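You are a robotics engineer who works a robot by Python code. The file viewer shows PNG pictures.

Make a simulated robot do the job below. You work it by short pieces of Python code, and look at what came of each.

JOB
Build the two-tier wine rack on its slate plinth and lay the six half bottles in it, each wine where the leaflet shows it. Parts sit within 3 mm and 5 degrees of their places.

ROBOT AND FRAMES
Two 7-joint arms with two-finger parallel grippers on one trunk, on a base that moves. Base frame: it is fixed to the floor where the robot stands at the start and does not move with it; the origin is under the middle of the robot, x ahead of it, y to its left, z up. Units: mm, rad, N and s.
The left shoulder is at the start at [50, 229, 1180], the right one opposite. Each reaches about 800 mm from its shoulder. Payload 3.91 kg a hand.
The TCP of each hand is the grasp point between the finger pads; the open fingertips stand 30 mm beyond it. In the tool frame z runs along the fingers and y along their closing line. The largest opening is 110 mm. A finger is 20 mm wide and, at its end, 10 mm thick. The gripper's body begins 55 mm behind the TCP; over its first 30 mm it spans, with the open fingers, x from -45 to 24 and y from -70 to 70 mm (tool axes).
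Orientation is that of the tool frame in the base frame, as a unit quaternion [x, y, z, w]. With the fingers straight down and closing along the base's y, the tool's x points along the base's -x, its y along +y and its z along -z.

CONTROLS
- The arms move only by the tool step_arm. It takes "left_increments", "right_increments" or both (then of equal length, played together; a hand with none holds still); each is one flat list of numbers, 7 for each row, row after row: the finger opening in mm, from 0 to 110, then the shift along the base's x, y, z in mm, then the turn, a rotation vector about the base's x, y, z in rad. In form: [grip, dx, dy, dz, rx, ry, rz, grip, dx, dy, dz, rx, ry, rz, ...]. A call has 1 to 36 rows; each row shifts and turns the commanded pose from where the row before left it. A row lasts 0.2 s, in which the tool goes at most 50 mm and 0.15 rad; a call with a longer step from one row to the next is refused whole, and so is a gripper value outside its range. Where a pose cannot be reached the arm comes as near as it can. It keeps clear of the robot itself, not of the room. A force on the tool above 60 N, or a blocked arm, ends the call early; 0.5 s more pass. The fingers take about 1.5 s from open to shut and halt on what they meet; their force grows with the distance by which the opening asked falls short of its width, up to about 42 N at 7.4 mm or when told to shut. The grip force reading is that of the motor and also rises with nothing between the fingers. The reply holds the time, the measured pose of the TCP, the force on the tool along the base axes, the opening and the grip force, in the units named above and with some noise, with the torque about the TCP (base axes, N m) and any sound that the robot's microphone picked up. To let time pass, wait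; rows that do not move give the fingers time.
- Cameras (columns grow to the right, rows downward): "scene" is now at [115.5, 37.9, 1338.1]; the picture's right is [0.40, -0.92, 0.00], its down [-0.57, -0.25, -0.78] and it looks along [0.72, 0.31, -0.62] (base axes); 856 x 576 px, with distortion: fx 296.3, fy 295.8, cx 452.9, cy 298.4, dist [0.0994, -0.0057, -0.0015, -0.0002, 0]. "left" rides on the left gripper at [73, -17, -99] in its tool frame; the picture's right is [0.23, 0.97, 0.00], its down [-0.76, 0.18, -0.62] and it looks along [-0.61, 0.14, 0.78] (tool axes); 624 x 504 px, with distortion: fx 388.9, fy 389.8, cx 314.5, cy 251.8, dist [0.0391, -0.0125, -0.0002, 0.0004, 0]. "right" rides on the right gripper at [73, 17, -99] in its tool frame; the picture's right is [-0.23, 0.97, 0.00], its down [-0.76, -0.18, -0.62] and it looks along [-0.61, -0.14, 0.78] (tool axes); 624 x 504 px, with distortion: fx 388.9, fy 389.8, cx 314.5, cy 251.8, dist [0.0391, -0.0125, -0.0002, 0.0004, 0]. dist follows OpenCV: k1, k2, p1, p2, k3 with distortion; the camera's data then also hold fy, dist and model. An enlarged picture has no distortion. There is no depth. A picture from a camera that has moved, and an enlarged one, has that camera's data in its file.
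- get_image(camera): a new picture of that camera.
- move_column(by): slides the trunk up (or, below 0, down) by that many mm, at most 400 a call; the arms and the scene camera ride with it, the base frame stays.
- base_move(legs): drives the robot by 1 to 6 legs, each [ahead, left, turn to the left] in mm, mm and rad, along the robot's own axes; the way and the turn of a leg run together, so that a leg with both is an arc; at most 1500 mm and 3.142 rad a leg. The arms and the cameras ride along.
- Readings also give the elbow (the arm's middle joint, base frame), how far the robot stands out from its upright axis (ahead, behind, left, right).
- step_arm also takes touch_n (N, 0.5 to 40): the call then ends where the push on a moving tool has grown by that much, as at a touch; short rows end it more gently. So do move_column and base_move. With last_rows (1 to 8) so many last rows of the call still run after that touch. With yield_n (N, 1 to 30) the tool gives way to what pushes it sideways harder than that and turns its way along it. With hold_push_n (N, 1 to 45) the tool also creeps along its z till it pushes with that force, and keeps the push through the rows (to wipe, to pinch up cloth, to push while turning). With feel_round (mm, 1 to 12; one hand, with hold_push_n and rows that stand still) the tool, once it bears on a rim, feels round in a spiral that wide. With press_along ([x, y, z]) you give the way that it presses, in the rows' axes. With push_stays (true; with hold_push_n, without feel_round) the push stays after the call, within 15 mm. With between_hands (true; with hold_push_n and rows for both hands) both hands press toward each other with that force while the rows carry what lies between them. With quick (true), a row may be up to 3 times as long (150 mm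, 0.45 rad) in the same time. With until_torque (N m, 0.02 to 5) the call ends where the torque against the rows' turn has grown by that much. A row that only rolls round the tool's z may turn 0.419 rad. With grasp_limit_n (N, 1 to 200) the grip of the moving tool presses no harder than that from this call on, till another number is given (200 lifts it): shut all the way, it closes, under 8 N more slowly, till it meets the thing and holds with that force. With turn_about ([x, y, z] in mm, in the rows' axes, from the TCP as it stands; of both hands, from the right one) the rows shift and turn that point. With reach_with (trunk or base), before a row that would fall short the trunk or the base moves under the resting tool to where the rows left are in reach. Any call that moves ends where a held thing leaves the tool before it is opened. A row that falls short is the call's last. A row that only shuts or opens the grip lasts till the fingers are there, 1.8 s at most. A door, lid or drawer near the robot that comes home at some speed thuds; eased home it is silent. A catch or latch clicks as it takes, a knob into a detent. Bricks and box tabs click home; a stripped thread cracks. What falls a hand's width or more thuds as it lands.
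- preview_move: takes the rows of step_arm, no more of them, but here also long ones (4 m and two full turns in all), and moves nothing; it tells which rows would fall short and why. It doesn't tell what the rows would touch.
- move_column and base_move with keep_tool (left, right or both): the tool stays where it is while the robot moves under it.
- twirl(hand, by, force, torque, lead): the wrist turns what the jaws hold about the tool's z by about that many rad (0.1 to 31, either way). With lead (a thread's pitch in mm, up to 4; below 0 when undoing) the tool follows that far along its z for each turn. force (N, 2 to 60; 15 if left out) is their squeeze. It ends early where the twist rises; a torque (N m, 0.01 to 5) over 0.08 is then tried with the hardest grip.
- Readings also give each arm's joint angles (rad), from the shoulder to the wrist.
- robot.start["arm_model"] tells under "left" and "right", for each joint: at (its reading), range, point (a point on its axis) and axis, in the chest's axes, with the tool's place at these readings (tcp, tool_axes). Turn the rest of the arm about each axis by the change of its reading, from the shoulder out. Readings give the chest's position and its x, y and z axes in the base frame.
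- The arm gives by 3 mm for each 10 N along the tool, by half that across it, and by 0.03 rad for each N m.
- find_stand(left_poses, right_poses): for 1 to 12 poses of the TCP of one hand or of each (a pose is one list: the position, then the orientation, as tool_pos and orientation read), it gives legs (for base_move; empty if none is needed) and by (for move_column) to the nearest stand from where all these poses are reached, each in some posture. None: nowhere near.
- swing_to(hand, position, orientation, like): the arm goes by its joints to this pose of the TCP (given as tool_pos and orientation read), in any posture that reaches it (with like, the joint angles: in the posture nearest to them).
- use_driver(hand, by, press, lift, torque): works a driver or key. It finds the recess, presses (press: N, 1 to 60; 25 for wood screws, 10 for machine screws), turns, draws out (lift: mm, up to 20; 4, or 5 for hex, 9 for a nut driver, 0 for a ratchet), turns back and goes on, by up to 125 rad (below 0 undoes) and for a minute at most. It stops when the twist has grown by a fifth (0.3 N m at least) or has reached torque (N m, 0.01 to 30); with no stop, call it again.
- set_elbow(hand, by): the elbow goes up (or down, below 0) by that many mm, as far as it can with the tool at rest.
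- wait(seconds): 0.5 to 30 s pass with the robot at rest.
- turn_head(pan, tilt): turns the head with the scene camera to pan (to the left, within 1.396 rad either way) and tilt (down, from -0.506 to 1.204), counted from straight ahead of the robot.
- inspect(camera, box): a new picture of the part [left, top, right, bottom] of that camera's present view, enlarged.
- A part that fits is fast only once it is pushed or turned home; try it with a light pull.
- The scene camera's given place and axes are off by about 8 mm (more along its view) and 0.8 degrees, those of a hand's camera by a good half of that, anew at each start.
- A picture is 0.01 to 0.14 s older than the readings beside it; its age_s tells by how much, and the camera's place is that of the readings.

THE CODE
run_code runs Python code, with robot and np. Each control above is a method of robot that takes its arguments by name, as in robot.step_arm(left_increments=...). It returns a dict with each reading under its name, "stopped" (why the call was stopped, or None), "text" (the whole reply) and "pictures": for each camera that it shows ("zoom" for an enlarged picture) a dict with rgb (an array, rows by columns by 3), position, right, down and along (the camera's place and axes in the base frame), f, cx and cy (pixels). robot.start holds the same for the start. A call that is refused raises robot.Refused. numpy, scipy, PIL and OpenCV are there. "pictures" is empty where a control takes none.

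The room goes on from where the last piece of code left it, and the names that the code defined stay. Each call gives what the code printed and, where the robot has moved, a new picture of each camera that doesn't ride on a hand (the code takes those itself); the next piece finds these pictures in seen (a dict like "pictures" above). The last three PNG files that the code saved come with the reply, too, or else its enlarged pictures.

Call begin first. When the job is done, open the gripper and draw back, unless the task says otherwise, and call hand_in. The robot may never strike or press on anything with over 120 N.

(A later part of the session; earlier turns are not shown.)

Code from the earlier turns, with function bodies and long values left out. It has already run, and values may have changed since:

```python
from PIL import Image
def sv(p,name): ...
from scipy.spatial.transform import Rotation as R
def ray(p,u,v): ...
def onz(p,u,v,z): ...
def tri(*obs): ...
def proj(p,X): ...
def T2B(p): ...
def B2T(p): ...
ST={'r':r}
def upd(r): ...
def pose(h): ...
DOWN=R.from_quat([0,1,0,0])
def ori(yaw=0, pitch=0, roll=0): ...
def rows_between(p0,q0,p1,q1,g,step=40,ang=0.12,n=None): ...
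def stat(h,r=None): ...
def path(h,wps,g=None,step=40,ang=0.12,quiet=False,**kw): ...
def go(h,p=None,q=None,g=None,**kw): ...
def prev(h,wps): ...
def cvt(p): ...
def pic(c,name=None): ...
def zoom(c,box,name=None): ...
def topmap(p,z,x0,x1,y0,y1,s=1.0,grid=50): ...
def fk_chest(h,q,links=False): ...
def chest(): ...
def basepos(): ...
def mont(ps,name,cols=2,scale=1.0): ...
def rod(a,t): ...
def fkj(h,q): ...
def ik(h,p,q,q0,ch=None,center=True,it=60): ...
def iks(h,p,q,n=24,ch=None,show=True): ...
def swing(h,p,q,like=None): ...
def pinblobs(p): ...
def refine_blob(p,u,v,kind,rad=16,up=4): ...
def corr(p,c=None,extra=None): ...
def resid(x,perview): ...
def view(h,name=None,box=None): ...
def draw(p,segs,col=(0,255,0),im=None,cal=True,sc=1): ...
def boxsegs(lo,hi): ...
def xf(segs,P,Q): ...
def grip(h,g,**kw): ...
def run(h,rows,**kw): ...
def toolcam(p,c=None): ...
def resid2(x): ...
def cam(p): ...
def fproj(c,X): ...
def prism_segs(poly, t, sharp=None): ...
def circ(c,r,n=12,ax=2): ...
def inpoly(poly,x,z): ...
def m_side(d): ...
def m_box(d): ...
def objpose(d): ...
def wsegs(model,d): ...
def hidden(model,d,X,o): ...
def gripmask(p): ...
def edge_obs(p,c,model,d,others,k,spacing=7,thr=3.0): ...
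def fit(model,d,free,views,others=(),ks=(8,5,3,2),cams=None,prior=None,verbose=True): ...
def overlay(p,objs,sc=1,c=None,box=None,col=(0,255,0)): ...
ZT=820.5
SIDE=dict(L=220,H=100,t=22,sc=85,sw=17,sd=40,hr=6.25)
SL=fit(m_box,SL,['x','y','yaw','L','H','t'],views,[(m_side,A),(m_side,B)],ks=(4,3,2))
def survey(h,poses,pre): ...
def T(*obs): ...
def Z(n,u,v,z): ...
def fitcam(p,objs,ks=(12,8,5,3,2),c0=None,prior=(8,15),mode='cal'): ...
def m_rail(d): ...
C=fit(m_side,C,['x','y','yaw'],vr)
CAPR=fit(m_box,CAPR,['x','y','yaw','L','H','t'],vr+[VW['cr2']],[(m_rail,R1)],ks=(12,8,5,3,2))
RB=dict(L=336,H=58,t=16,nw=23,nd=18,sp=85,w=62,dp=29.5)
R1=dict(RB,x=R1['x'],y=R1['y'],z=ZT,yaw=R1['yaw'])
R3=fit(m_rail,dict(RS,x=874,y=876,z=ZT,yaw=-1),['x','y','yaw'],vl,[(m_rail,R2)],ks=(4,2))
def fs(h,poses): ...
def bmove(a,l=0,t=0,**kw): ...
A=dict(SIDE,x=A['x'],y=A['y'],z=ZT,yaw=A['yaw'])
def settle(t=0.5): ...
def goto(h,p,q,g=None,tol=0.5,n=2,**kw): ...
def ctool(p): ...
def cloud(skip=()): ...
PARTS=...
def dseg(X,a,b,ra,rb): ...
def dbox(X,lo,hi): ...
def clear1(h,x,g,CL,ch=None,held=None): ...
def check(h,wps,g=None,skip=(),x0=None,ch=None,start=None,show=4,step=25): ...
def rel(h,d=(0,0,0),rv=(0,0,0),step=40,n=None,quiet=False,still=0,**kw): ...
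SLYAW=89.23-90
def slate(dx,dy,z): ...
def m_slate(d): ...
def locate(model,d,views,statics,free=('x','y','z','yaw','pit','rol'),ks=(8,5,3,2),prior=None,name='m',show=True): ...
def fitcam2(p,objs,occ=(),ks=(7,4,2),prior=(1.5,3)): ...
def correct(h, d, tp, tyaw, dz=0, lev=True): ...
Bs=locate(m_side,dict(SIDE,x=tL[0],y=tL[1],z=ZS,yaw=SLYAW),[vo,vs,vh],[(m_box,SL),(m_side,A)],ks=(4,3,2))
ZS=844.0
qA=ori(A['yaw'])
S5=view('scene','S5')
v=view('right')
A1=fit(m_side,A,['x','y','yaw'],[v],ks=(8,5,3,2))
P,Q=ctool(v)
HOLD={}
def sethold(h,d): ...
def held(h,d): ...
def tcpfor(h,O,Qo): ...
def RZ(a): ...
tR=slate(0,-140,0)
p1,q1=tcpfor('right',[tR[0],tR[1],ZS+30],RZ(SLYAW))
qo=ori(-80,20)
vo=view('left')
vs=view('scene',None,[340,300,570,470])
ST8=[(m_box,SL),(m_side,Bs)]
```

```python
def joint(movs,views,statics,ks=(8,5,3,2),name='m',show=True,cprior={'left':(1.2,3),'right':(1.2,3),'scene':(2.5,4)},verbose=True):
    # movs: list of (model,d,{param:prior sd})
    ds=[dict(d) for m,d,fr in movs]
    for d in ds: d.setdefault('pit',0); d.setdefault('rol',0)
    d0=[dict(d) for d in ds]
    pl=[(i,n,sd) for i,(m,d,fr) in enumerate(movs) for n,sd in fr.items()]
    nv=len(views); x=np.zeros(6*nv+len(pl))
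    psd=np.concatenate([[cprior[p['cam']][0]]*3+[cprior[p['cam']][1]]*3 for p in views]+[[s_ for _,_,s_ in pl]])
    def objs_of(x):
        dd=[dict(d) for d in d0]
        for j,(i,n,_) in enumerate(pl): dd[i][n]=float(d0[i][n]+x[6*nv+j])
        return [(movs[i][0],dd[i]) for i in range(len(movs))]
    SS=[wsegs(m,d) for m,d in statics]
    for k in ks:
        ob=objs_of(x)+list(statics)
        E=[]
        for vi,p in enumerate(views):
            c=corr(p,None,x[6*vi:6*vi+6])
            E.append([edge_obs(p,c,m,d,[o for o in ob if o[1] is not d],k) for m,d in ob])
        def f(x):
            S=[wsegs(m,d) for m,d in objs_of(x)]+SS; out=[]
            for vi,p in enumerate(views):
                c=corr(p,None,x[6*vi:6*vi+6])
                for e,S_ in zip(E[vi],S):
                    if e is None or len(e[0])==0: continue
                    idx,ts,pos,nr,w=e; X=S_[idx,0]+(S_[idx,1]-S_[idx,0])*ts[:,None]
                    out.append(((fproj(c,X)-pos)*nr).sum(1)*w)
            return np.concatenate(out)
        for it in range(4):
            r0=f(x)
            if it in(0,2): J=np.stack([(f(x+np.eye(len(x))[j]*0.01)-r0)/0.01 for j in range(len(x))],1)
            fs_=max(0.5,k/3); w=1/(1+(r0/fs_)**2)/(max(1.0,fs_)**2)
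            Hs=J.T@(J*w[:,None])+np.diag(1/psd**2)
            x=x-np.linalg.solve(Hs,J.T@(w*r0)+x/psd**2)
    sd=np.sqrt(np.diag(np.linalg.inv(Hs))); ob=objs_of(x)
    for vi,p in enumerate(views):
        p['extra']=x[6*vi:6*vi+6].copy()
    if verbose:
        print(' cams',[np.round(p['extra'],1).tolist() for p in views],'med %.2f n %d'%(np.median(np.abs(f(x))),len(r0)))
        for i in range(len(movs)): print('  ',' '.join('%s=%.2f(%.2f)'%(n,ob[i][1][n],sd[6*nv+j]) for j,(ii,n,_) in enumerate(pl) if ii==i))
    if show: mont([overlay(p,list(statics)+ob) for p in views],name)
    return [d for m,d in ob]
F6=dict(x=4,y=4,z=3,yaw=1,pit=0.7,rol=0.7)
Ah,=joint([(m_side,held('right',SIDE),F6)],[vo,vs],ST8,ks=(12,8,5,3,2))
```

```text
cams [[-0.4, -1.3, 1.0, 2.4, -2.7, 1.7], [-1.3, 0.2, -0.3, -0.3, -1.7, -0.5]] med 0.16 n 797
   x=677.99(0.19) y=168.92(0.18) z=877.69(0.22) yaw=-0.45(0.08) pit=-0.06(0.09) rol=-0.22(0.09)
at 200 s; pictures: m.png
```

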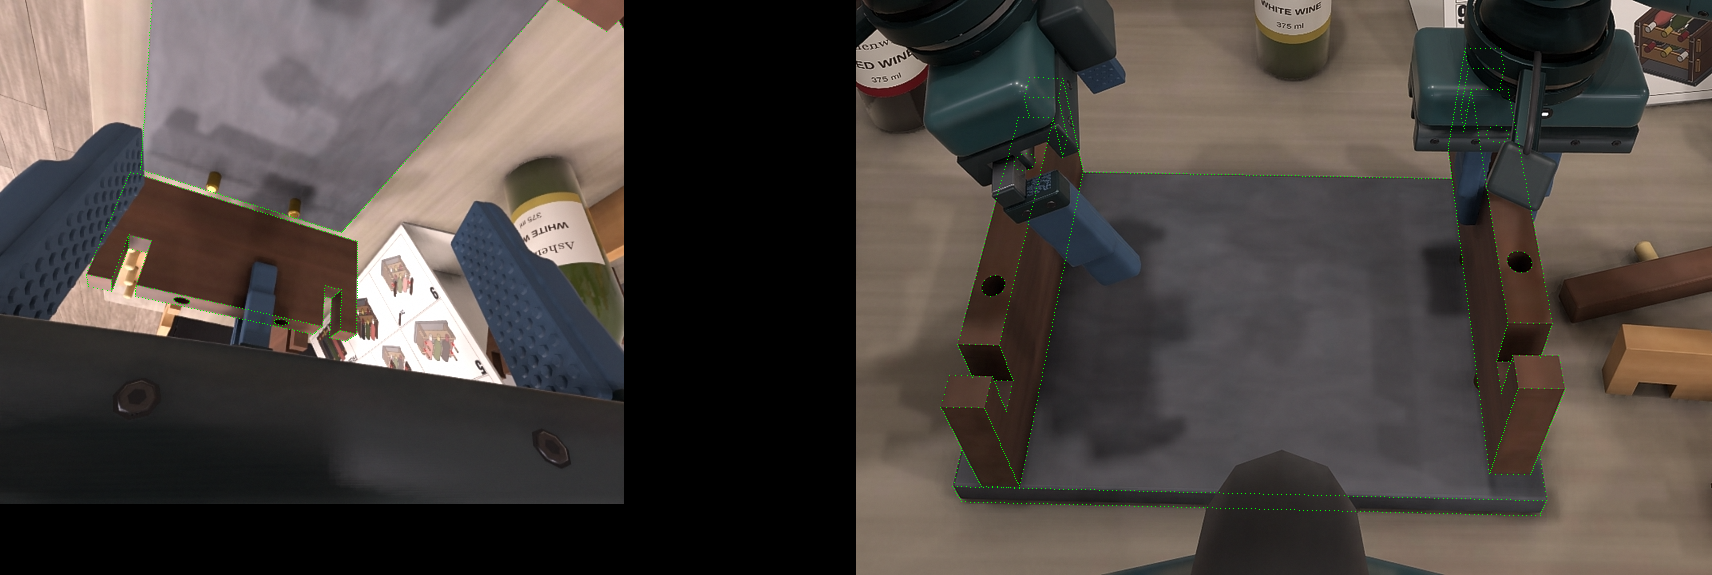

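```python
Ah=correct('right',Ah,tR,SLYAW,-10)
vo=view('left'); vs=view('scene',None,[340,300,570,470])
Ah,=joint([(m_side,Ah,F6)],[vo,vs],ST8,ks=(6,4,3,2),show=False)
def insert(h,d,tp,zt,touch=10,first=4):
    e=np.array([tp[0]-d['x'],tp[1]-d['y']]); print('err',e)
    z0=pose(h)[0][2]; need=d['z']-zt
    r=rel(h,[e[0]*.6,e[1]*.6,-first],step=2,touch_n=touch,quiet=True)
    if not r['stopped']: r=rel(h,[0,0,-(need-first+3)],step=2,touch_n=touch)
    else: stat(h)
    went=z0-pose(h)[0][2]; print('went %.1f need %.1f'%(went,need)); return need-went
if np.hypot(Ah['x']-tR[0],Ah['y']-tR[1])<1.5: insert('right',Ah,tR,ZS)
```

```text
corr [ -0.1   0.7 -10. ] [0.22, 0.05, -0.32]
right p [695.9 171.5 952.8] z [-0.002, -0.002, -1.0] y [0.016, 1.0, -0.002] F [ 0.9  0.7 -2.8] M [-0.04, -0.06, -0.03] open 21.7 gf 42.2 stop None
 cams [[-0.4, -1.0, 0.7, 0.8, -2.5, 1.4], [-1.3, 0.1, -0.3, -0.3, -1.7, -0.5]] med 0.16 n 761
   x=678.58(0.20) y=170.16(0.19) z=865.54(0.32) yaw=-0.97(0.09) pit=-0.16(0.09) rol=-0.24(0.10)
err [-0.8 -0.1]
right p [695.3 171.4 932.3] z [-0.002, -0.002, -1.0] y [0.016, 1.0, -0.002] F [-1.6 -1.2  6.4] M [-0.02, 0.06, -0.02] open 21.7 gf 41.4 stop None
went 20.5 need 21.5
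at 205 s; pictures: scene, 287_zoom.png
```

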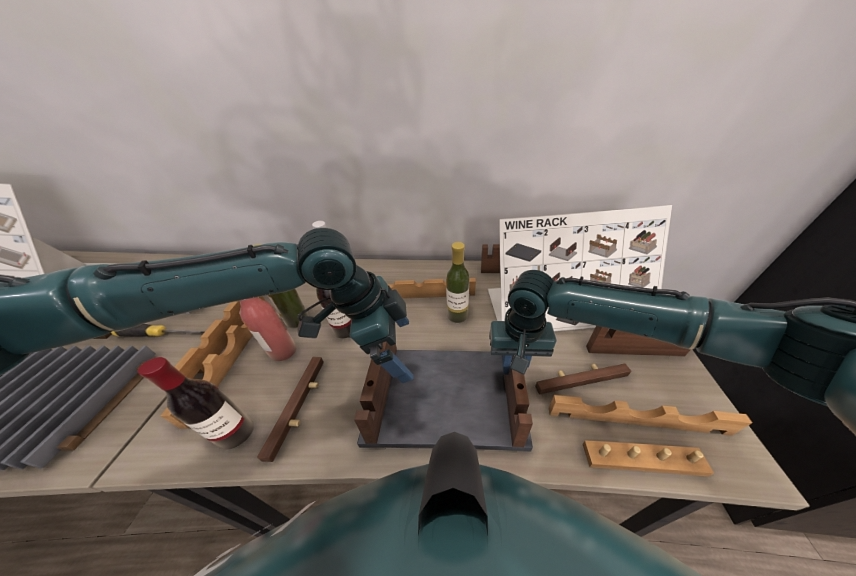

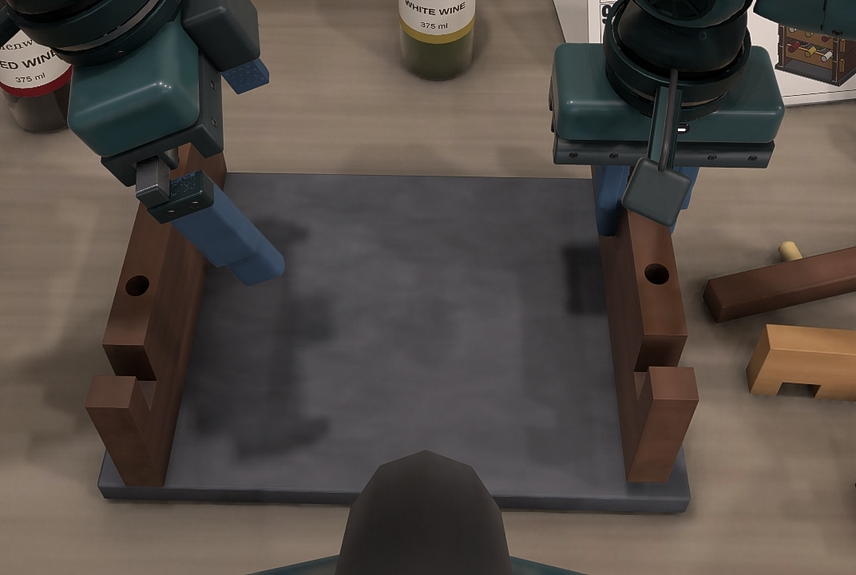

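```python
def home(h,g,up=90,press=12):
    z0=pose(h)[0][2]
    rel(h,[0,0,-4],step=1,touch_n=press); print('  further',z0-pose(h)[0][2])
    rel(h,[0,0,3.5],step=2,quiet=True)
    grip(h,g); rel(h,[0,0,up],step=20)
home('right',46)
go('right',[600,60,1150],ori(0)); settle()
vo=view('left'); vs=view('scene',None,[340,300,570,470]); vh=view('right')
As=dict(SIDE,x=tR[0],y=tR[1],z=ZS,yaw=SLYAW)
As,Bs,SL2=joint([(m_side,As,F6),(m_side,Bs,F6),(m_box,SL,dict(x=.3,y=.3,yaw=.1,H=2))],[vo,vs,vh],[(m_side,C),(m_rail,R1),(m_box,CAPR)],ks=(6,4,3,2))
```

```text
right p [695.2 171.5 932.3] z [-0.002, -0.002, -1.0] y [0.016, 1.0, -0.002] F [-2.1 -2.2 13.5] M [-0.05, 0.16, 0.03] open 21.7 gf 41.8 stop None
  further 0.0
right p [ 694.9  171.8 1018.2] z [-0.002, -0.002, -1.0] y [0.016, 1.0, -0.002] F [-0.1  0.1  0. ] M [0.01, 0.02, -0.01] open 45.9 gf 0.1 stop None
right p [ 601.5   62.3 1150. ] z [0.003, 0.007, -1.0] y [-0.0, 1.0, 0.007] F [0.5 0.8 0.1] M [-0.05, 0.02, 0.01] open 45.9 gf 0.1 stop None
 cams [[-0.7, -0.4, 0.3, 0.3, -0.4, -1.1], [-0.9, 0.2, 0.5, 0.9, -0.9, -0.2], [2.2, -0.1, -0.0, -1.0, 2.2, -0.4]] med 0.15 n 1625
   x=678.32(0.19) y=170.51(0.14) z=843.94(0.26) yaw=-0.91(0.05) pit=-0.07(0.08) rol=-0.01(0.08)
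   x=682.42(0.50) y=451.23(0.25) z=843.58(0.71) yaw=-0.89(0.09) pit=-0.12(0.13) rol=0.01(0.11)
   x=679.70(0.19) y=310.62(0.17) yaw=89.25(0.05) H=22.76(0.24)
at 214 s; pictures: scene, m.png
```

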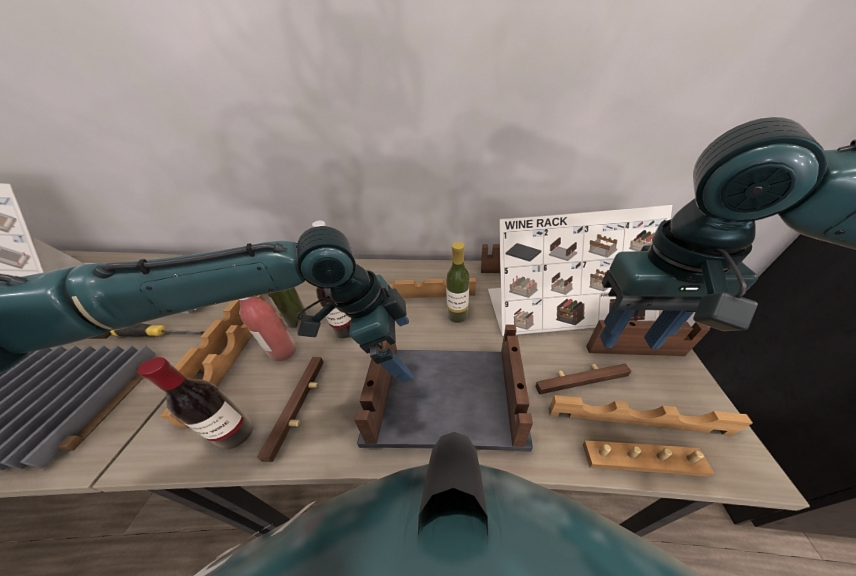

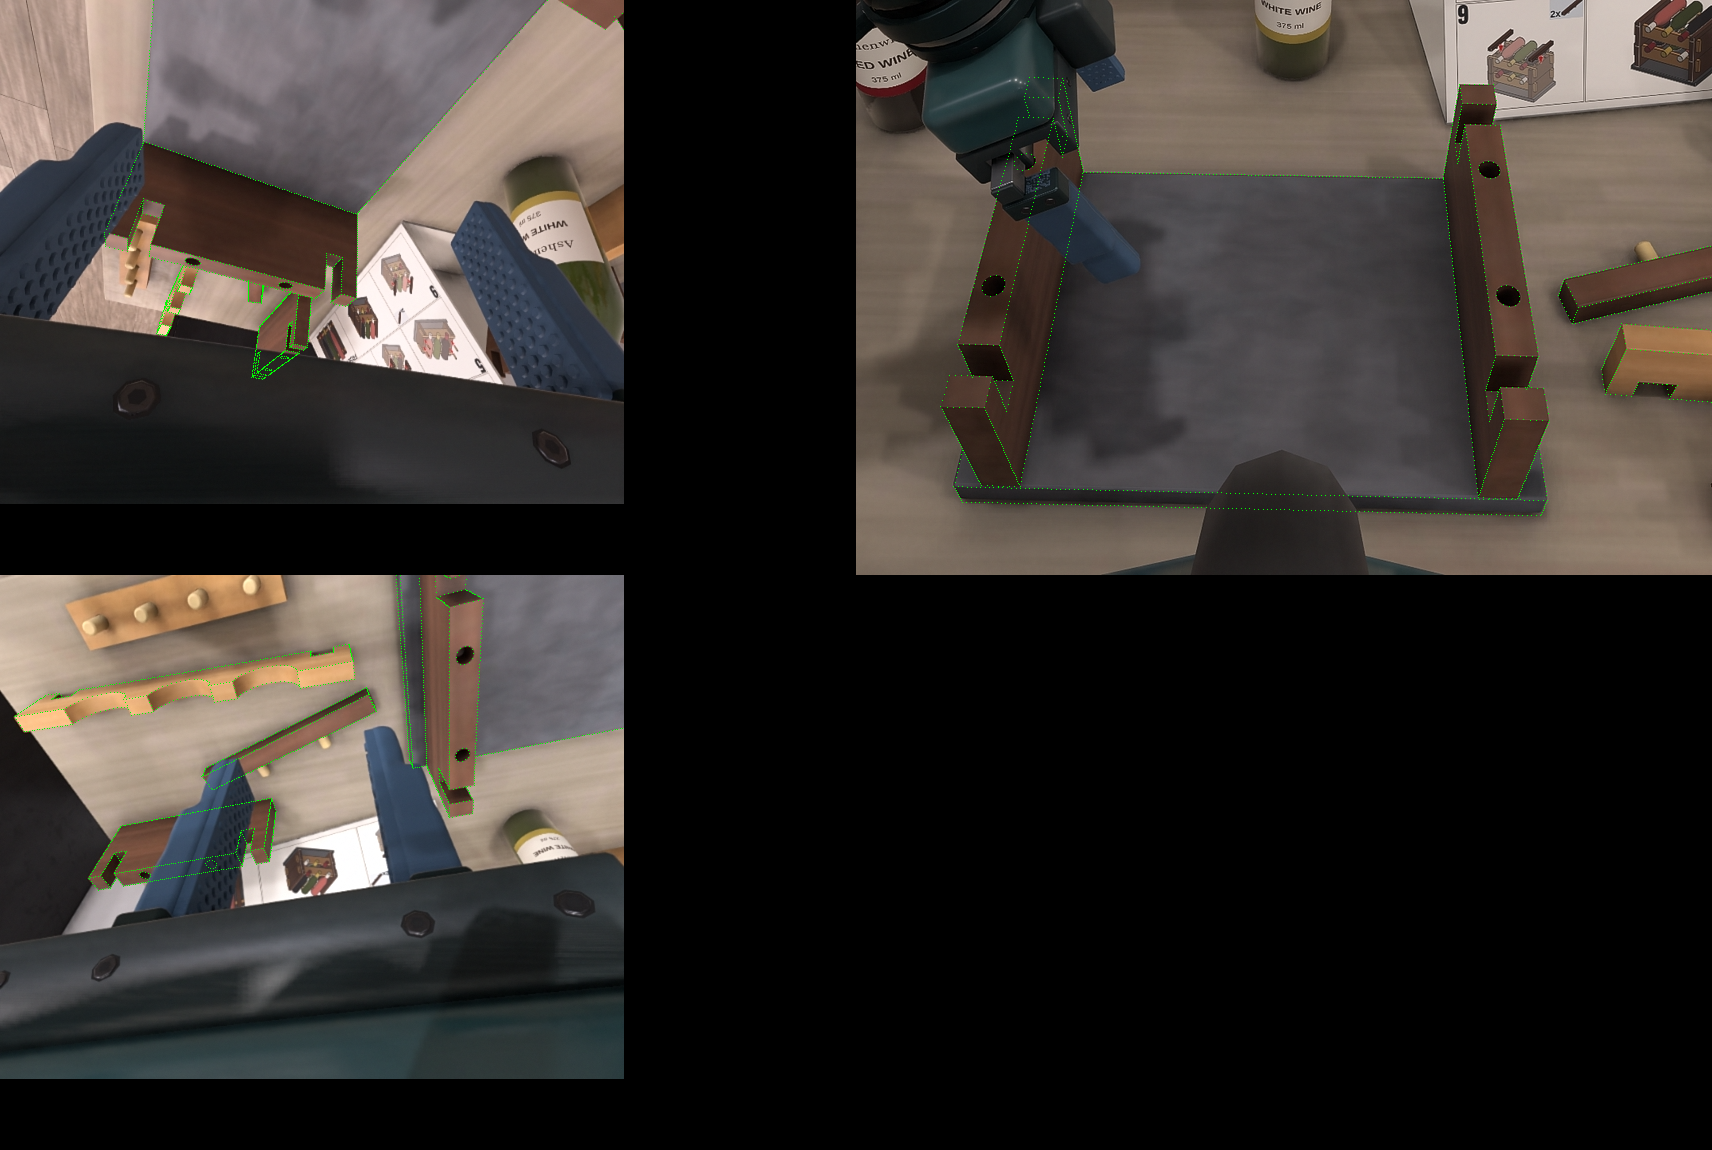

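```python
ZS=843.6; SL.update(H=22.8,x=679.8,y=310.2,yaw=89.18); SLYAW=SL['yaw']-90
tL=slate(0,140,0); tR=slate(0,-140,0)
As=dict(SIDE,x=tR[0],y=tR[1],z=ZS,yaw=SLYAW); Bs=dict(SIDE,x=tL[0],y=tL[1],z=ZS,yaw=SLYAW)
PARTS.update(A=(m_side,As),B=(m_side,Bs))
RACK=[(m_box,SL),(m_side,As),(m_side,Bs)]
path('left',[([620,460,1150],ori(-40)),([560,520,1200],ori(0))])
q=ori(R1['yaw'])
check('right',[([R1['x'],R1['y'],1000],q),([R1['x'],R1['y'],ZT+37],q)],g=36,skip=['R1'])
path('right',[([620,0,1100],ori(45)),([R1['x'],R1['y'],960],q)],g=36); settle()
def aim(h,model,d,statics=(),free=dict(x=5,y=5,yaw=2),extra_views=(),ks=(10,6,4,2),show=True):
    # locate a resting part relative to the hand; returns part (in camera-reading frame) and the tool pose in that frame
    v=view(h); d1=fit(model,d,list(free),[v],statics,ks=ks,prior=free)
    P,Q=ctool(v)
    if show: mont([overlay(v,[(model,d1)]+list(statics),2)[:760]],'m',cols=1)
    print('  rel',np.array([d1['x'],d1['y'],d1['z']])-P,'ctool-tcp',P-pose(h)[0])
    return d1,P,Q
d1,P,Q=aim('right',m_rail,R1)
```

```text
left p [ 560.5  520.3 1195.9] z [0.01, 0.0, -1.0] y [-0.0, 1.0, 0.0] F [-0.2  0.3  0.7] M [-0.01, -0.01, 0.04] open 109.8 gf 0.0 stop None
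-> [ 636.4  -76.4 1000. ] err 0.0 margin 0.26 j [1.19, 1.29, -1.44, 1.89, 1.4, -1.38, -0.89] elb [ 384. -229. 1250.] [('capR', 'fing', 143), ('C', 'fing', 146), ('table', 'any', 149), ('A', 'fing', 169)]
-> [636.4 -76.4 857.5] err 0.0 margin 0.65 j [0.97, 1.12, -1.57, 1.63, 1.25, -1.06, -0.9] elb [ 412. -207. 1200.] [('table', 'any', 6), ('capR', 'fing', 53), ('C', 'body', 94), ('slate', 'body', 184)]
right p [636.2 -80.8 960.6] z [0.0, 0.007, -1.0] y [-0.998, 0.067, 0.0] F [-0.1 -0.3 -0.4] M [-0.0, 0.02, 0.03] open 35.9 gf 0.1 stop None
x=635.09(0.09) y=-76.09(0.13) yaw=85.82(0.09) | n 141 med 0.28
  rel [   0.4    4.5 -137.4] ctool-tcp [-1.3 -0.8 -0.7]
at 221 s; pictures: scene, m.png
```

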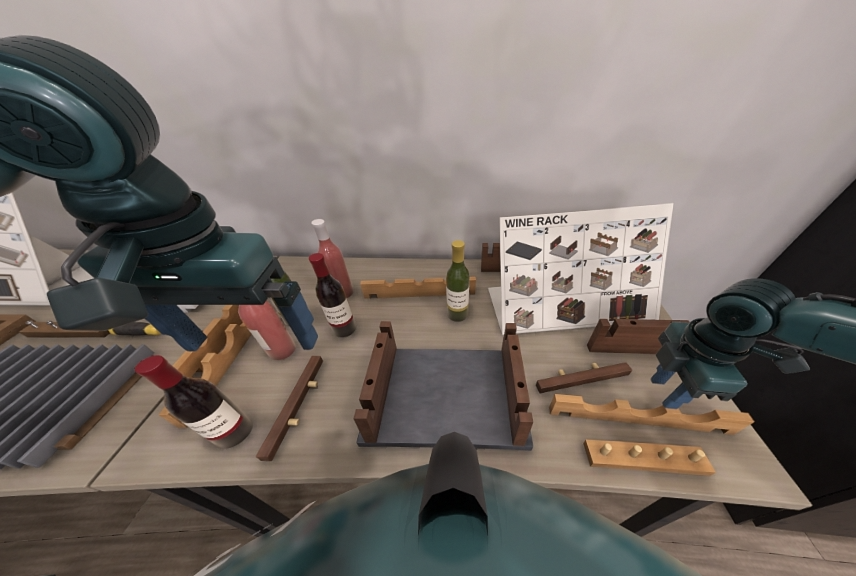

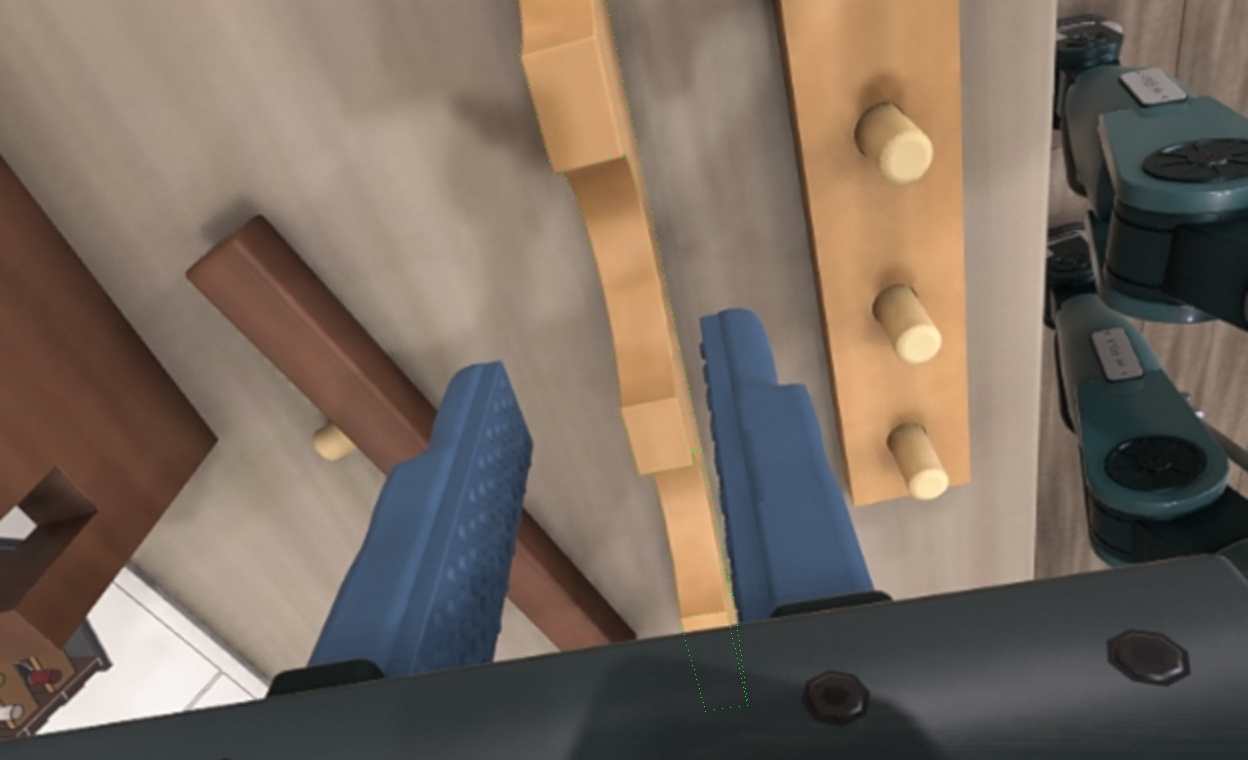

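```python
def grasp_at(h,d1,P,Q,off,qrel,g_close=0,touch=6,last=20):
    # off: TCP in the part's frame; qrel: tool orientation in the part's frame
    O,Qo=objpose(d1); Pt=O+Qo.apply(off); Qt=Qo*qrel
    dP=Pt-P; dR=(Qt*Q.inv()).as_rotvec(); ax=Qt.apply([0,0,1])
    P0,Q0=pose(h); tgt=P0+dP; Qtg=R.from_rotvec(dR)*Q0
    al=dP@ax
    r=rel(h,dP-ax*al+ax*min(max(al-last,0),10),dR,step=10,quiet=True)
    P1,_=pose(h); r=rel(h,tgt-ax*last-P1,step=20,quiet=True)
    P1,Q1=pose(h); r=rel(h,tgt-P1,(Qtg*Q1.inv()).as_rotvec(),step=7,touch_n=touch)
    if r['stopped']: print('STOPPED short',tgt-pose(h)[0]); return False
    print('  miss',pose(h)[0]-tgt)
    grip(h,g_close); settle(); stat(h)
    P1,Q1=pose(h); HOLD[h]=(Qt.inv().apply(O-Pt-(P1-tgt)*0)-Qt.inv().apply(P1-tgt)*np.array([1,0,1]),Qt.inv()*Qo)
    return True
ok=grasp_at('right',d1,P,Q,[0,0,36],DOWN)
if ok:
    rel('right',[0,0,15],step=8); settle(); stat('right')
    tB=slate(85,0,0); print(tB)
    p1,q1=tcpfor('right',[tB[0],tB[1],ZS+100+25],RZ(SL['yaw']))
    check('right',[([636,-76,1030],None),([700,200,1030],q1),([p1[0],p1[1],1030],q1),(p1,q1),(p1-[0,0,83],q1)],skip=['R1'])
```

```text
right p [635.4 -75.9 859.1] z [0.002, -0.006, -1.0] y [-0.997, 0.072, -0.002] F [0.  0.3 1.1] M [0.04, -0.01, 0.0] open 35.9 gf 0.0 stop None
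  miss [-0.9 -0.6  1.9]
right p [635.3 -75.8 858.9] z [0.002, -0.006, -1.0] y [-0.997, 0.072, -0.002] F [-1.2  0.9  0. ] M [-0.01, 0.02, 0.0] open 15.9 gf 42.1 stop None
right p [635.6 -74.1 872.5] z [0.002, -0.006, -1.0] y [-0.997, 0.072, -0.002] F [-0.1  0.2 -1.2] M [0.02, 0.0, -0.01] open 15.9 gf 41.9 stop None
right p [635.7 -74.2 872.4] z [0.002, -0.006, -1.0] y [-0.997, 0.072, -0.002] F [ 0.3  0.1 -1.5] M [0.03, 0.01, -0.01] open 15.9 gf 42.0 stop None
[764.8 309.    0. ]
-> [ 636.  -76. 1030.] err 0.0 margin 0.54 j [1.26, 1.31, -1.41, 1.93, 1.44, -1.47, -0.88] elb [ 381. -232. 1253.] [('table', 'any', 44), ('capR', 'fing', 83), ('C', 'body', 100), ('A', 'body', 185)]
-> [ 700.  200. 1030.] err 0.0 margin 0.41 j [1.33, 0.49, -1.45, 1.67, 1.36, -1.6, -0.4] elb [ 561.  -67. 1216.] [('A', 'fing', 56), ('white2', 'body', 155), ('slate', 'fing', 156), ('capR', 'fing', 158)]
-> [ 764.8  308.5 1030. ] err 0.0 margin 0.41 j [1.38, 0.06, -1.46, 1.1, 1.35, -1.57, -0.53] elb [ 592.   63. 1223.] [('A', 'fing', 62), ('white2', 'body', 87), ('B', 'fing', 132), ('slate', 'fing', 157)]
-> [ 764.8  308.5 1006.3] err 0.0 margin 0.46 j [1.34, 0.06, -1.48, 1.08, 1.33, -1.53, -0.54] elb [ 589.   65. 1212.] [('white2', 'body', 84), ('A', 'fing', 122), ('B', 'fing', 123), ('slate', 'fing', 133)]
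-> [764.8 308.5 923.3] err 0.0 margin 0.41 j [1.22, 0.0, -1.54, 0.93, 1.27, -1.39, -0.61] elb [ 578.   81. 1174.] [('slate', 'fing', 51), ('white2', 'body', 70), ('A', 'cam', 71), ('table', 'any', 72)]
at 227 s; pictures: scene
```

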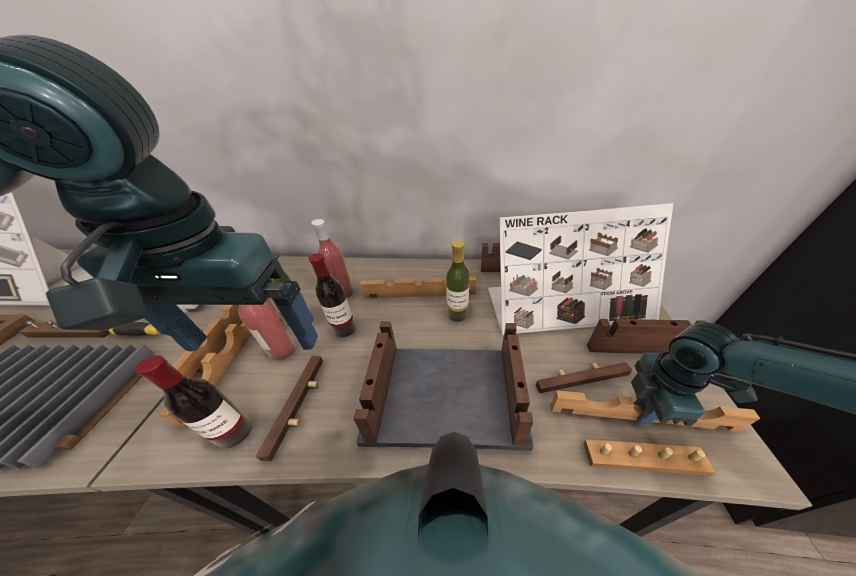

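```python
del PARTS['R1']
path('right',[([636,-76,1030],None),([700,200,1030],q1),([p1[0],p1[1],1030],q1)])
p1,q1=tcpfor('right',[tB[0],tB[1],ZS+100+12],RZ(SL['yaw']))
goto('right',p1,q1)
qo=ori(-80,12)
check('left',[([680,560,1160],ori(-45)),([715,545,1090],qo)])
path('left',[([680,560,1160],ori(-45)),([715,545,1090],qo)]); settle()
def views3(box=[340,290,570,470],hands=('left','right')): return [view('scene',None,box)]+[view(h) for h in hands]
V=views3()
Rh,=joint([(m_rail,held('right',RB),F6)],V,RACK,ks=(12,8,5,3,2))
print(tB,SL['yaw'])
```

```text
right p [ 766.   304.8 1032.8] z [0.009, 0.004, -1.0] y [-1.0, 0.011, -0.009] F [-0.3 -0.7 -1.3] M [0.0, 0.01, 0.03] open 15.9 gf 41.8 stop None
right p [763.4 308.2 992.6] z [-0.001, 0.002, -1.0] y [-1.0, 0.018, 0.001] F [ 0.7  0.7 -2.2] M [-0.01, -0.01, -0.01] open 15.9 gf 42.5 stop None
-> [ 680.  560. 1160.] err 0.0 margin 0.22 j [1.63, 1.0, -1.42, 1.84, 1.66, -1.75, 0.07] elb [ 472.  770. 1294.] [('red1', 'fing', 139), ('rose1', 'fing', 141), ('red2', 'fing', 148), ('B', 'fing', 191)]
-> [ 715.  545. 1090.] err 0.0 margin 0.31 j [1.45, 0.99, -1.42, 1.73, 1.64, -1.46, -0.66] elb [ 472.  770. 1260.] [('red2', 'fing', 80), ('red1', 'cam', 123), ('rose1', 'fing', 130), ('B', 'fing', 131)]
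left p [ 715.4  544.7 1088.4] z [0.035, -0.197, -0.98] y [0.986, 0.169, 0.001] F [-0.4  1.   0.4] M [0.03, -0.01, 0.0] open 109.8 gf 0.0 stop None
 cams [[-2.1, -0.9, -1.7, 1.6, -3.7, 0.1], [-0.6, -0.6, 0.9, 3.6, 0.4, -1.4], [-0.1, 0.4, 0.6, -4.8, -1.7, 0.1]] med 0.23 n 1532
   x=764.30(0.18) y=306.88(0.11) z=957.10(0.22) yaw=89.13(0.07) pit=-0.48(0.08) rol=0.03(0.11)
[764.8 309.    0. ] 89.18
at 237 s; pictures: scene, m.png
```

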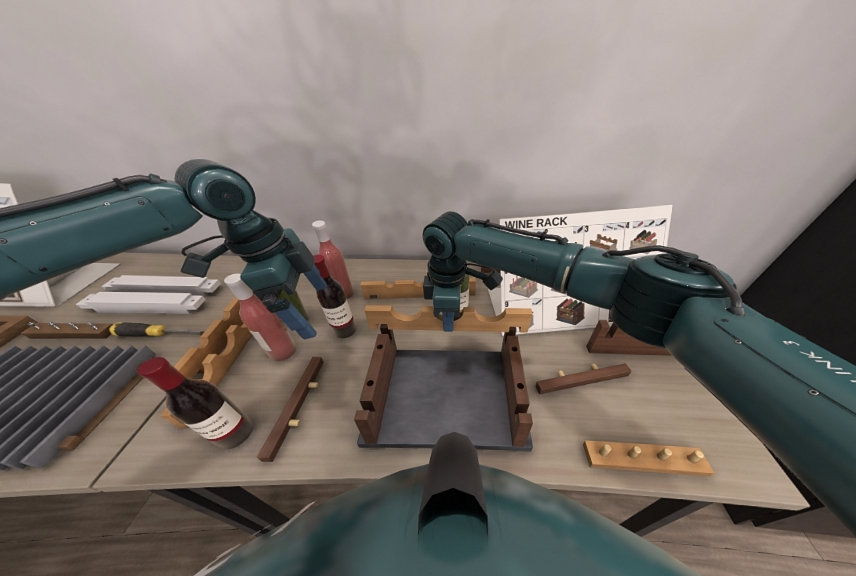

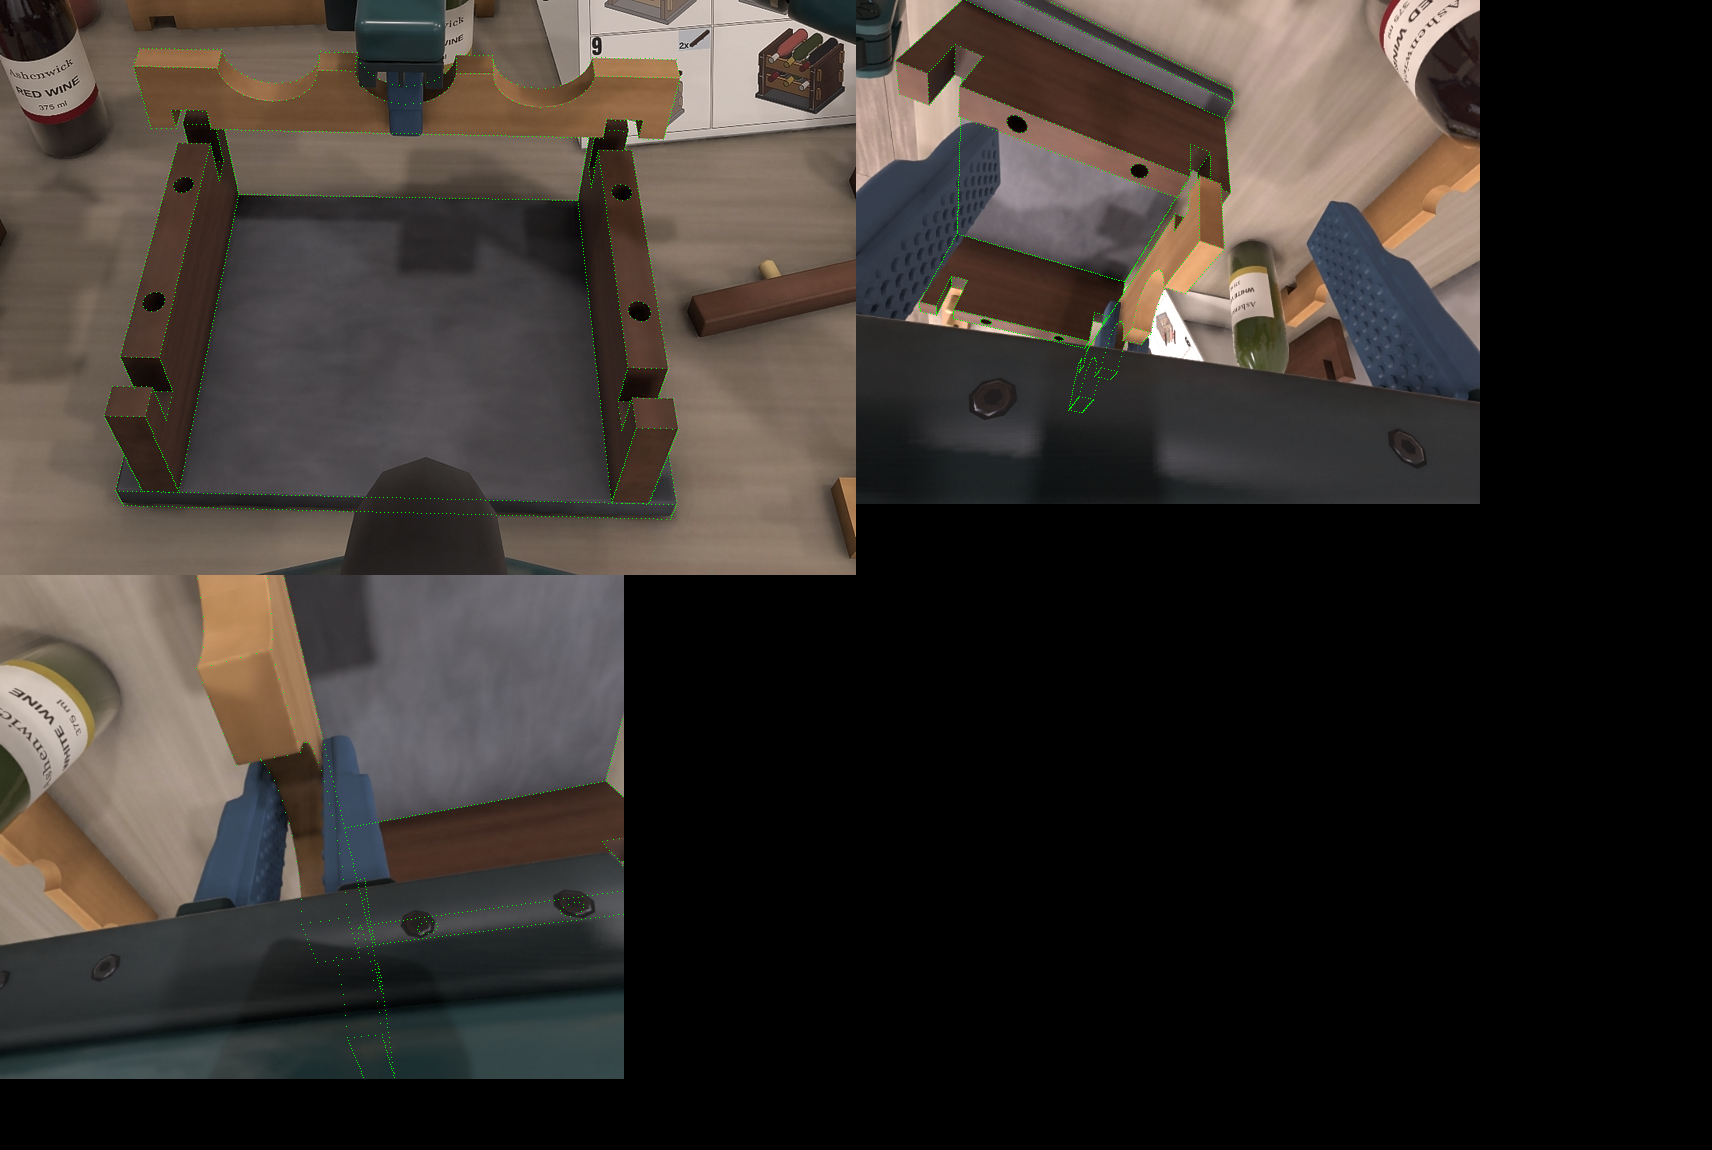

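```python
Rh=correct('right',Rh,tB,SL['yaw'],-11)
V=views3()
Rh,=joint([(m_rail,Rh,F6)],V,RACK,ks=(6,4,3,2),show=False)
ZR1=ZS+100-58
if np.hypot(Rh['x']-tB[0],Rh['y']-tB[1])<1.2 and abs(Rh['yaw']-SL['yaw'])<0.3: rem=insert('right',Rh,tB,ZR1,touch=6)
Image.fromarray(view('scene',None,[340,290,570,470])['rgb']).save('m.png')
```

```text
corr [  0.5   2.4 -11. ] [-0.48, -0.02, 0.05]
right p [763.7 309.2 981.9] z [-0.003, -0.009, -1.0] y [-1.0, 0.018, 0.003] F [-1.5 -0.7 -1.8] M [-0.02, -0.02, 0.03] open 15.9 gf 42.0 stop None
 cams [[-2.2, -0.9, -1.8, 1.7, -4.0, 0.2], [-0.4, -0.6, 1.0, 3.8, 1.0, -1.6], [0.7, 0.1, -0.7, -1.9, -4.6, -1.3]] med 0.23 n 1450
   x=764.01(0.20) y=307.86(0.11) z=944.25(0.25) yaw=88.97(0.07) pit=0.17(0.09) rol=-0.13(0.13)
at 238 s; pictures: scene, m.png
```

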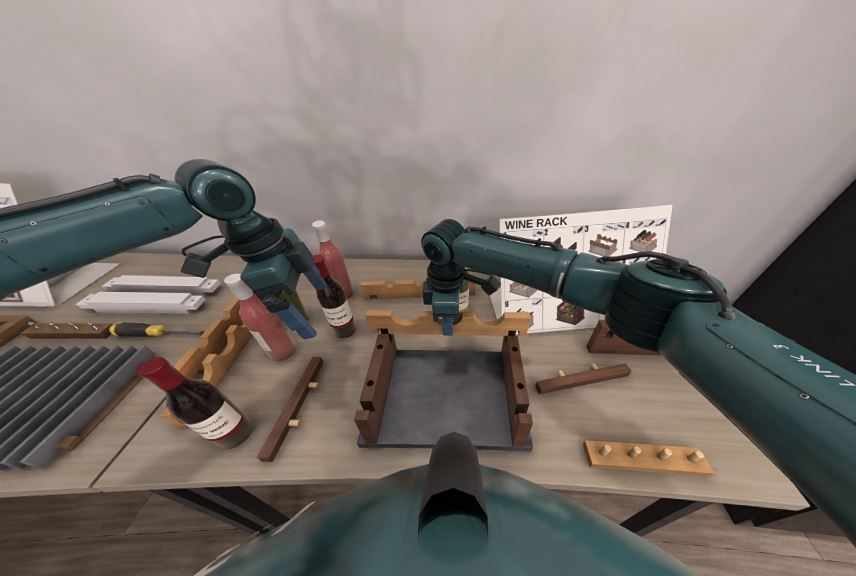

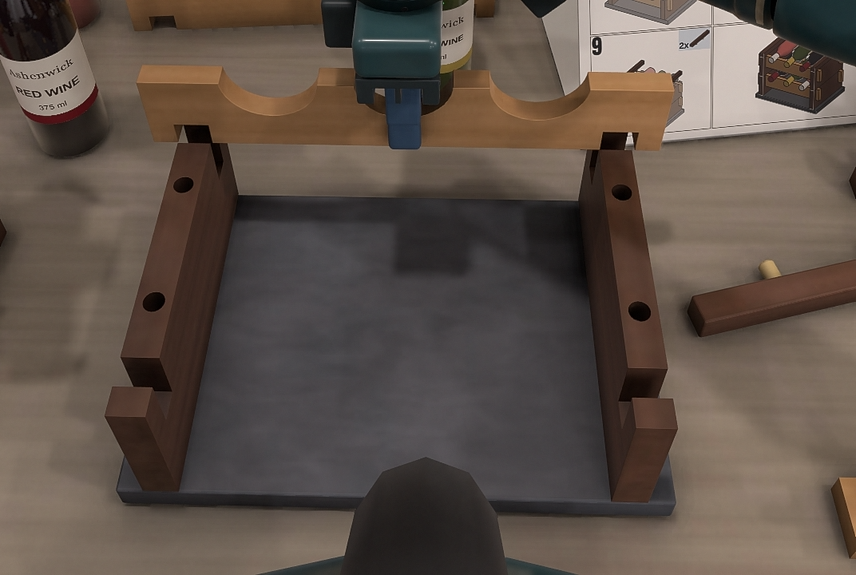

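```python
def servo(h,O,Qo,tol=0.35,atol=0.0025,n=5,gain=0.8,wz=0.3):
    Pt,Qt=tcpfor(h,O,Qo)
    for i in range(n):
        P,Q=pose(h); e=Pt-P; rv=(Qt*Q.inv()).as_rotvec()
        if np.linalg.norm(e*[1,1,wz])<tol and np.linalg.norm(rv)<atol: break
        g=1 if i==0 and np.linalg.norm(e)>3 else gain
        r=rel(h,e*g,rv*g,step=8,quiet=True,still=1)
        if r.get('short'): break
    P,Q=pose(h); print('  servo',i,Pt-P,np.round((Qt*Q.inv()).as_rotvec()*1000,1),'F',B2T(ST['r'][h+'_contact_force']))
def lower(h,tp,Qo,zt,touch=6,chunk=8,step=2,extra=3):
    F0=B2T(ST['r'][h+'_contact_force'])
    for i in range(20):
        P,Q=pose(h); o,q=HOLD[h]; O=P+Q.apply(o); rem=O[2]-zt
        Pt,Qt=tcpfor(h,[tp[0],tp[1],O[2]],Qo); F=B2T(ST['r'][h+'_contact_force'])
        free=np.linalg.norm((F-F0)[:2])<2
        e=(Pt-P)*0.6*free; rv=(Qt*Q.inv()).as_rotvec()*0.5*free
        dz=min(chunk,rem+extra)
        r=rel(h,[e[0],e[1],-dz],rv,step=step,touch_n=touch,quiet=True)
        P,Q=pose(h); O=P+Q.apply(o); F=B2T(r[h+'_contact_force'])
        print('   rem %.1f'%(O[2]-zt),'exy',(np.array(tp[:2])-O[:2]),'F',F,'M',np.round(B2T(r[h+'_moment']),2).tolist(),r['stopped'])
        if r['stopped'] or F[2]-F0[2]>touch or O[2]-zt<-extra+0.5: break
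    return O[2]-zt
sethold('right',Rh)
servo('right',[tB[0],tB[1],Rh['z']],RZ(SL['yaw']))
V=views3()
Rh,=joint([(m_rail,held('right',RB),F6)],V,RACK,ks=(4,3,2),show=False)
sethold('right',Rh)
rem=lower('right',tB,RZ(SL['yaw']),ZR1)
Image.fromarray(view('scene',None,[340,290,570,470])['rgb']).save('m.png')
```

```text
servo 4 [-0.  -1.   0.2] [ 6.4  4.4 -2.4] F [-0.4 -0.3 -0.9]
 cams [[-2.2, -1.2, -1.9, 2.1, -4.1, 0.1], [-0.7, -0.9, 0.9, 3.7, 0.2, -1.1], [-0.4, 0.6, -0.4, -2.4, -0.5, 0.5]] med 0.21 n 1422
   x=764.63(0.20) y=310.29(0.11) z=943.65(0.24) yaw=89.37(0.08) pit=0.27(0.09) rol=-0.67(0.15)
   rem 49.8 exy [-0.5 -0. ] F [-1.1 -0.5 -1.9] M [-0.01, 0.04, 0.01] None
   rem 41.2 exy [-0.1  0.1] F [-0.4 -0.4 -2.2] M [-0.01, 0.02, -0.01] None
   rem 34.3 exy [-0.4 -1.1] F [ 0.4  1.  -1.2] M [0.0, -0.02, -0.01] None
   rem 26.5 exy [-0.9  0.5] F [ 1.3  2.  -1. ] M [0.01, -0.01, 0.0] None
   rem 18.6 exy [0.5 0.4] F [ 2.2  1.9 -0.4] M [0.01, -0.01, 0.02] None
   rem 11.2 exy [0.6 1.5] F [ 0.6  1.6 -1.9] M [0.03, 0.02, 0.0] None
   rem 2.1 exy [0.2 0.6] F [-0.7  0.1 -1.5] M [0.02, -0.01, -0.05] None
   rem -0.8 exy [ 0.2 -0.5] F [1.7 0.1 2.7] M [0.18, -0.06, -0.04] None
  >> stopped in row 2 (right hand): the force on the tool changed by as much as was asked; the commanded pose now lies on the row's line, as far along as the tool got
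   rem -0.5 exy [ 0.1 -0.5] F [-0.1 -0.7 -1. ] M [0.05, 0.0, -0.02] stopped in row 2 (right hand): the force on the tool changed by as much as was asked; the commanded pose now lies on the row's line, as far along as the tool got
at 252 s; pictures: scene, m.png
```

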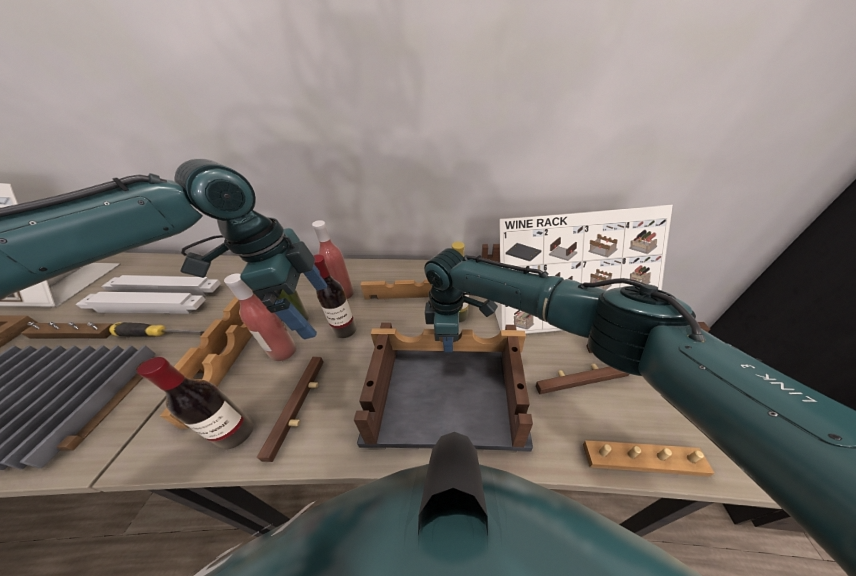

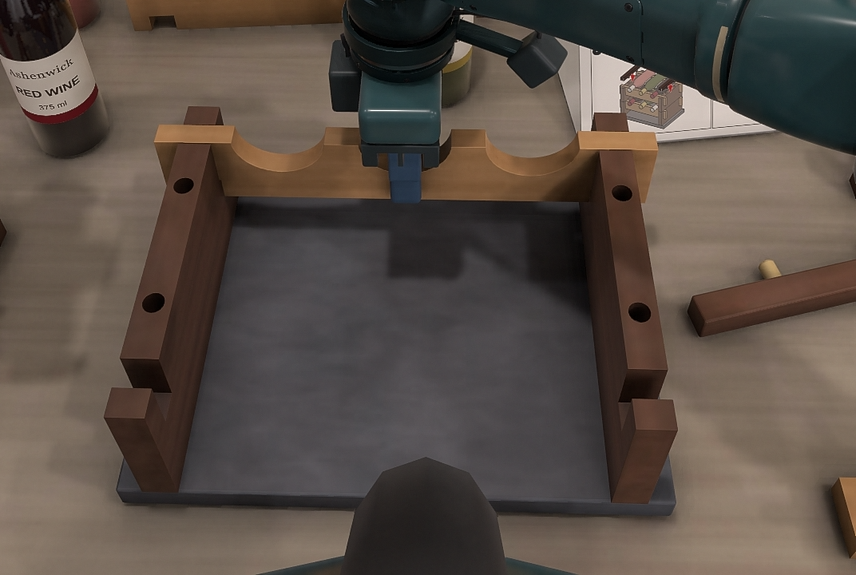

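```python
rel('right',[0,0,-2],step=1,touch_n=6)
grip('right',36); rel('right',[0,0,100],step=20)
R1s=dict(RB,x=tB[0],y=tB[1],z=ZR1,yaw=SL['yaw']); PARTS['R1']=(m_rail,R1s); RACK.append((m_rail,R1s))
path('right',[([700,200,1130],ori(45)),([560,60,1220],ori(0))],g=110)
path('left',[([680,560,1180],ori(-45)),([600,560,1220],ori(0))])
def chat(x,y,z=1282,hd=0): return np.array([x,y,z],float),RZ(hd).as_matrix()
q=ori(R3['yaw'])
for bx,by,bz in [(310,590,1282),(310,640,1282)]:
    ch=chat(bx,by,bz); c0=chest()[0]; st=(pose('left')[0]+ch[0]-c0,pose('left')[1])
    check('left',[([R3['x'],R3['y'],1150],q),([R3['x'],R3['y'],1000],q),([R3['x'],R3['y'],ZT+45],q)],g=30,skip=['R3'],ch=ch,start=st)
```

```text
right p [765.2 310.  923.1] z [-0.014, -0.004, -1.0] y [-1.0, 0.016, 0.014] F [ 0.7 -1.  -1.6] M [0.0, 0.03, 0.02] open 15.9 gf 42.4 stop None
right p [ 764.1  310.2 1023.9] z [-0.014, -0.004, -1.0] y [-1.0, 0.016, 0.014] F [-0.6 -0.5  0.6] M [-0.01, 0.01, -0.01] open 35.7 gf 0.0 stop None
right p [ 561.5   60.3 1219.4] z [-0.006, 0.003, -1.0] y [0.002, 1.0, 0.003] F [ 0.6 -0.1 -0.5] M [-0.01, 0.01, 0.01] open 110.1 gf 0.0 stop None
left p [ 599.5  558.7 1221. ] z [0.001, 0.006, -1.0] y [0.002, 1.0, 0.006] F [-0.4 -1.1  0.3] M [-0.0, 0.02, -0.01] open 109.8 gf 0.2 stop None
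-> [ 874.5  876.3 1150. ] err 0.0 margin 0.14 j [1.61, 0.71, -1.44, 1.23, 1.54, -1.73, 0.5] elb [ 607. 1006. 1294.] [('white1', 'fing', 122), ('rose1', 'fing', 132), ('red1', 'fing', 168), ('rose2', 'body', 234)]
-> [ 874.5  876.3 1000. ] err 0.0 margin 0.33 j [1.36, 0.7, -1.51, 1.2, 1.45, -1.44, 0.49] elb [ 605. 1003. 1231.] [('white1', 'body', 58), ('rose1', 'body', 79), ('R2', 'fing', 94), ('table', 'any', 149)]
-> [874.5 876.3 865.5] err 0.0 margin 0.61 j [1.15, 0.55, -1.55, 0.91, 1.4, -1.19, 0.37] elb [ 611.  964. 1170.] [('R2', 'fing', 7), ('table', 'any', 14), ('white1', 'body', 43), ('rose1', 'body', 63)]
-> [ 874.5  876.3 1150. ] err 0.0 margin 0.14 j [1.61, 0.63, -1.44, 1.25, 1.55, -1.72, 0.61] elb [ 623. 1034. 1295.] [('white1', 'fing', 122), ('rose1', 'fing', 138), ('red1', 'fing', 196), ('rose2', 'body', 234)]
-> [ 874.5  876.3 1000. ] err 0.0 margin 0.33 j [1.37, 0.61, -1.53, 1.22, 1.44, -1.45, 0.59] elb [ 620. 1031. 1230.] [('white1', 'body', 58), ('rose1', 'body', 79), ('R2', 'fing', 94), ('table', 'any', 149)]
-> [874.5 876.3 865.5] err 0.0 margin 0.60 j [1.16, 0.47, -1.58, 0.94, 1.38, -1.2, 0.48] elb [ 621.  993. 1168.] [('R2', 'fing', 7), ('table', 'any', 14), ('white1', 'body', 43), ('rose1', 'body', 63)]
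at 262 s; pictures: scene
```

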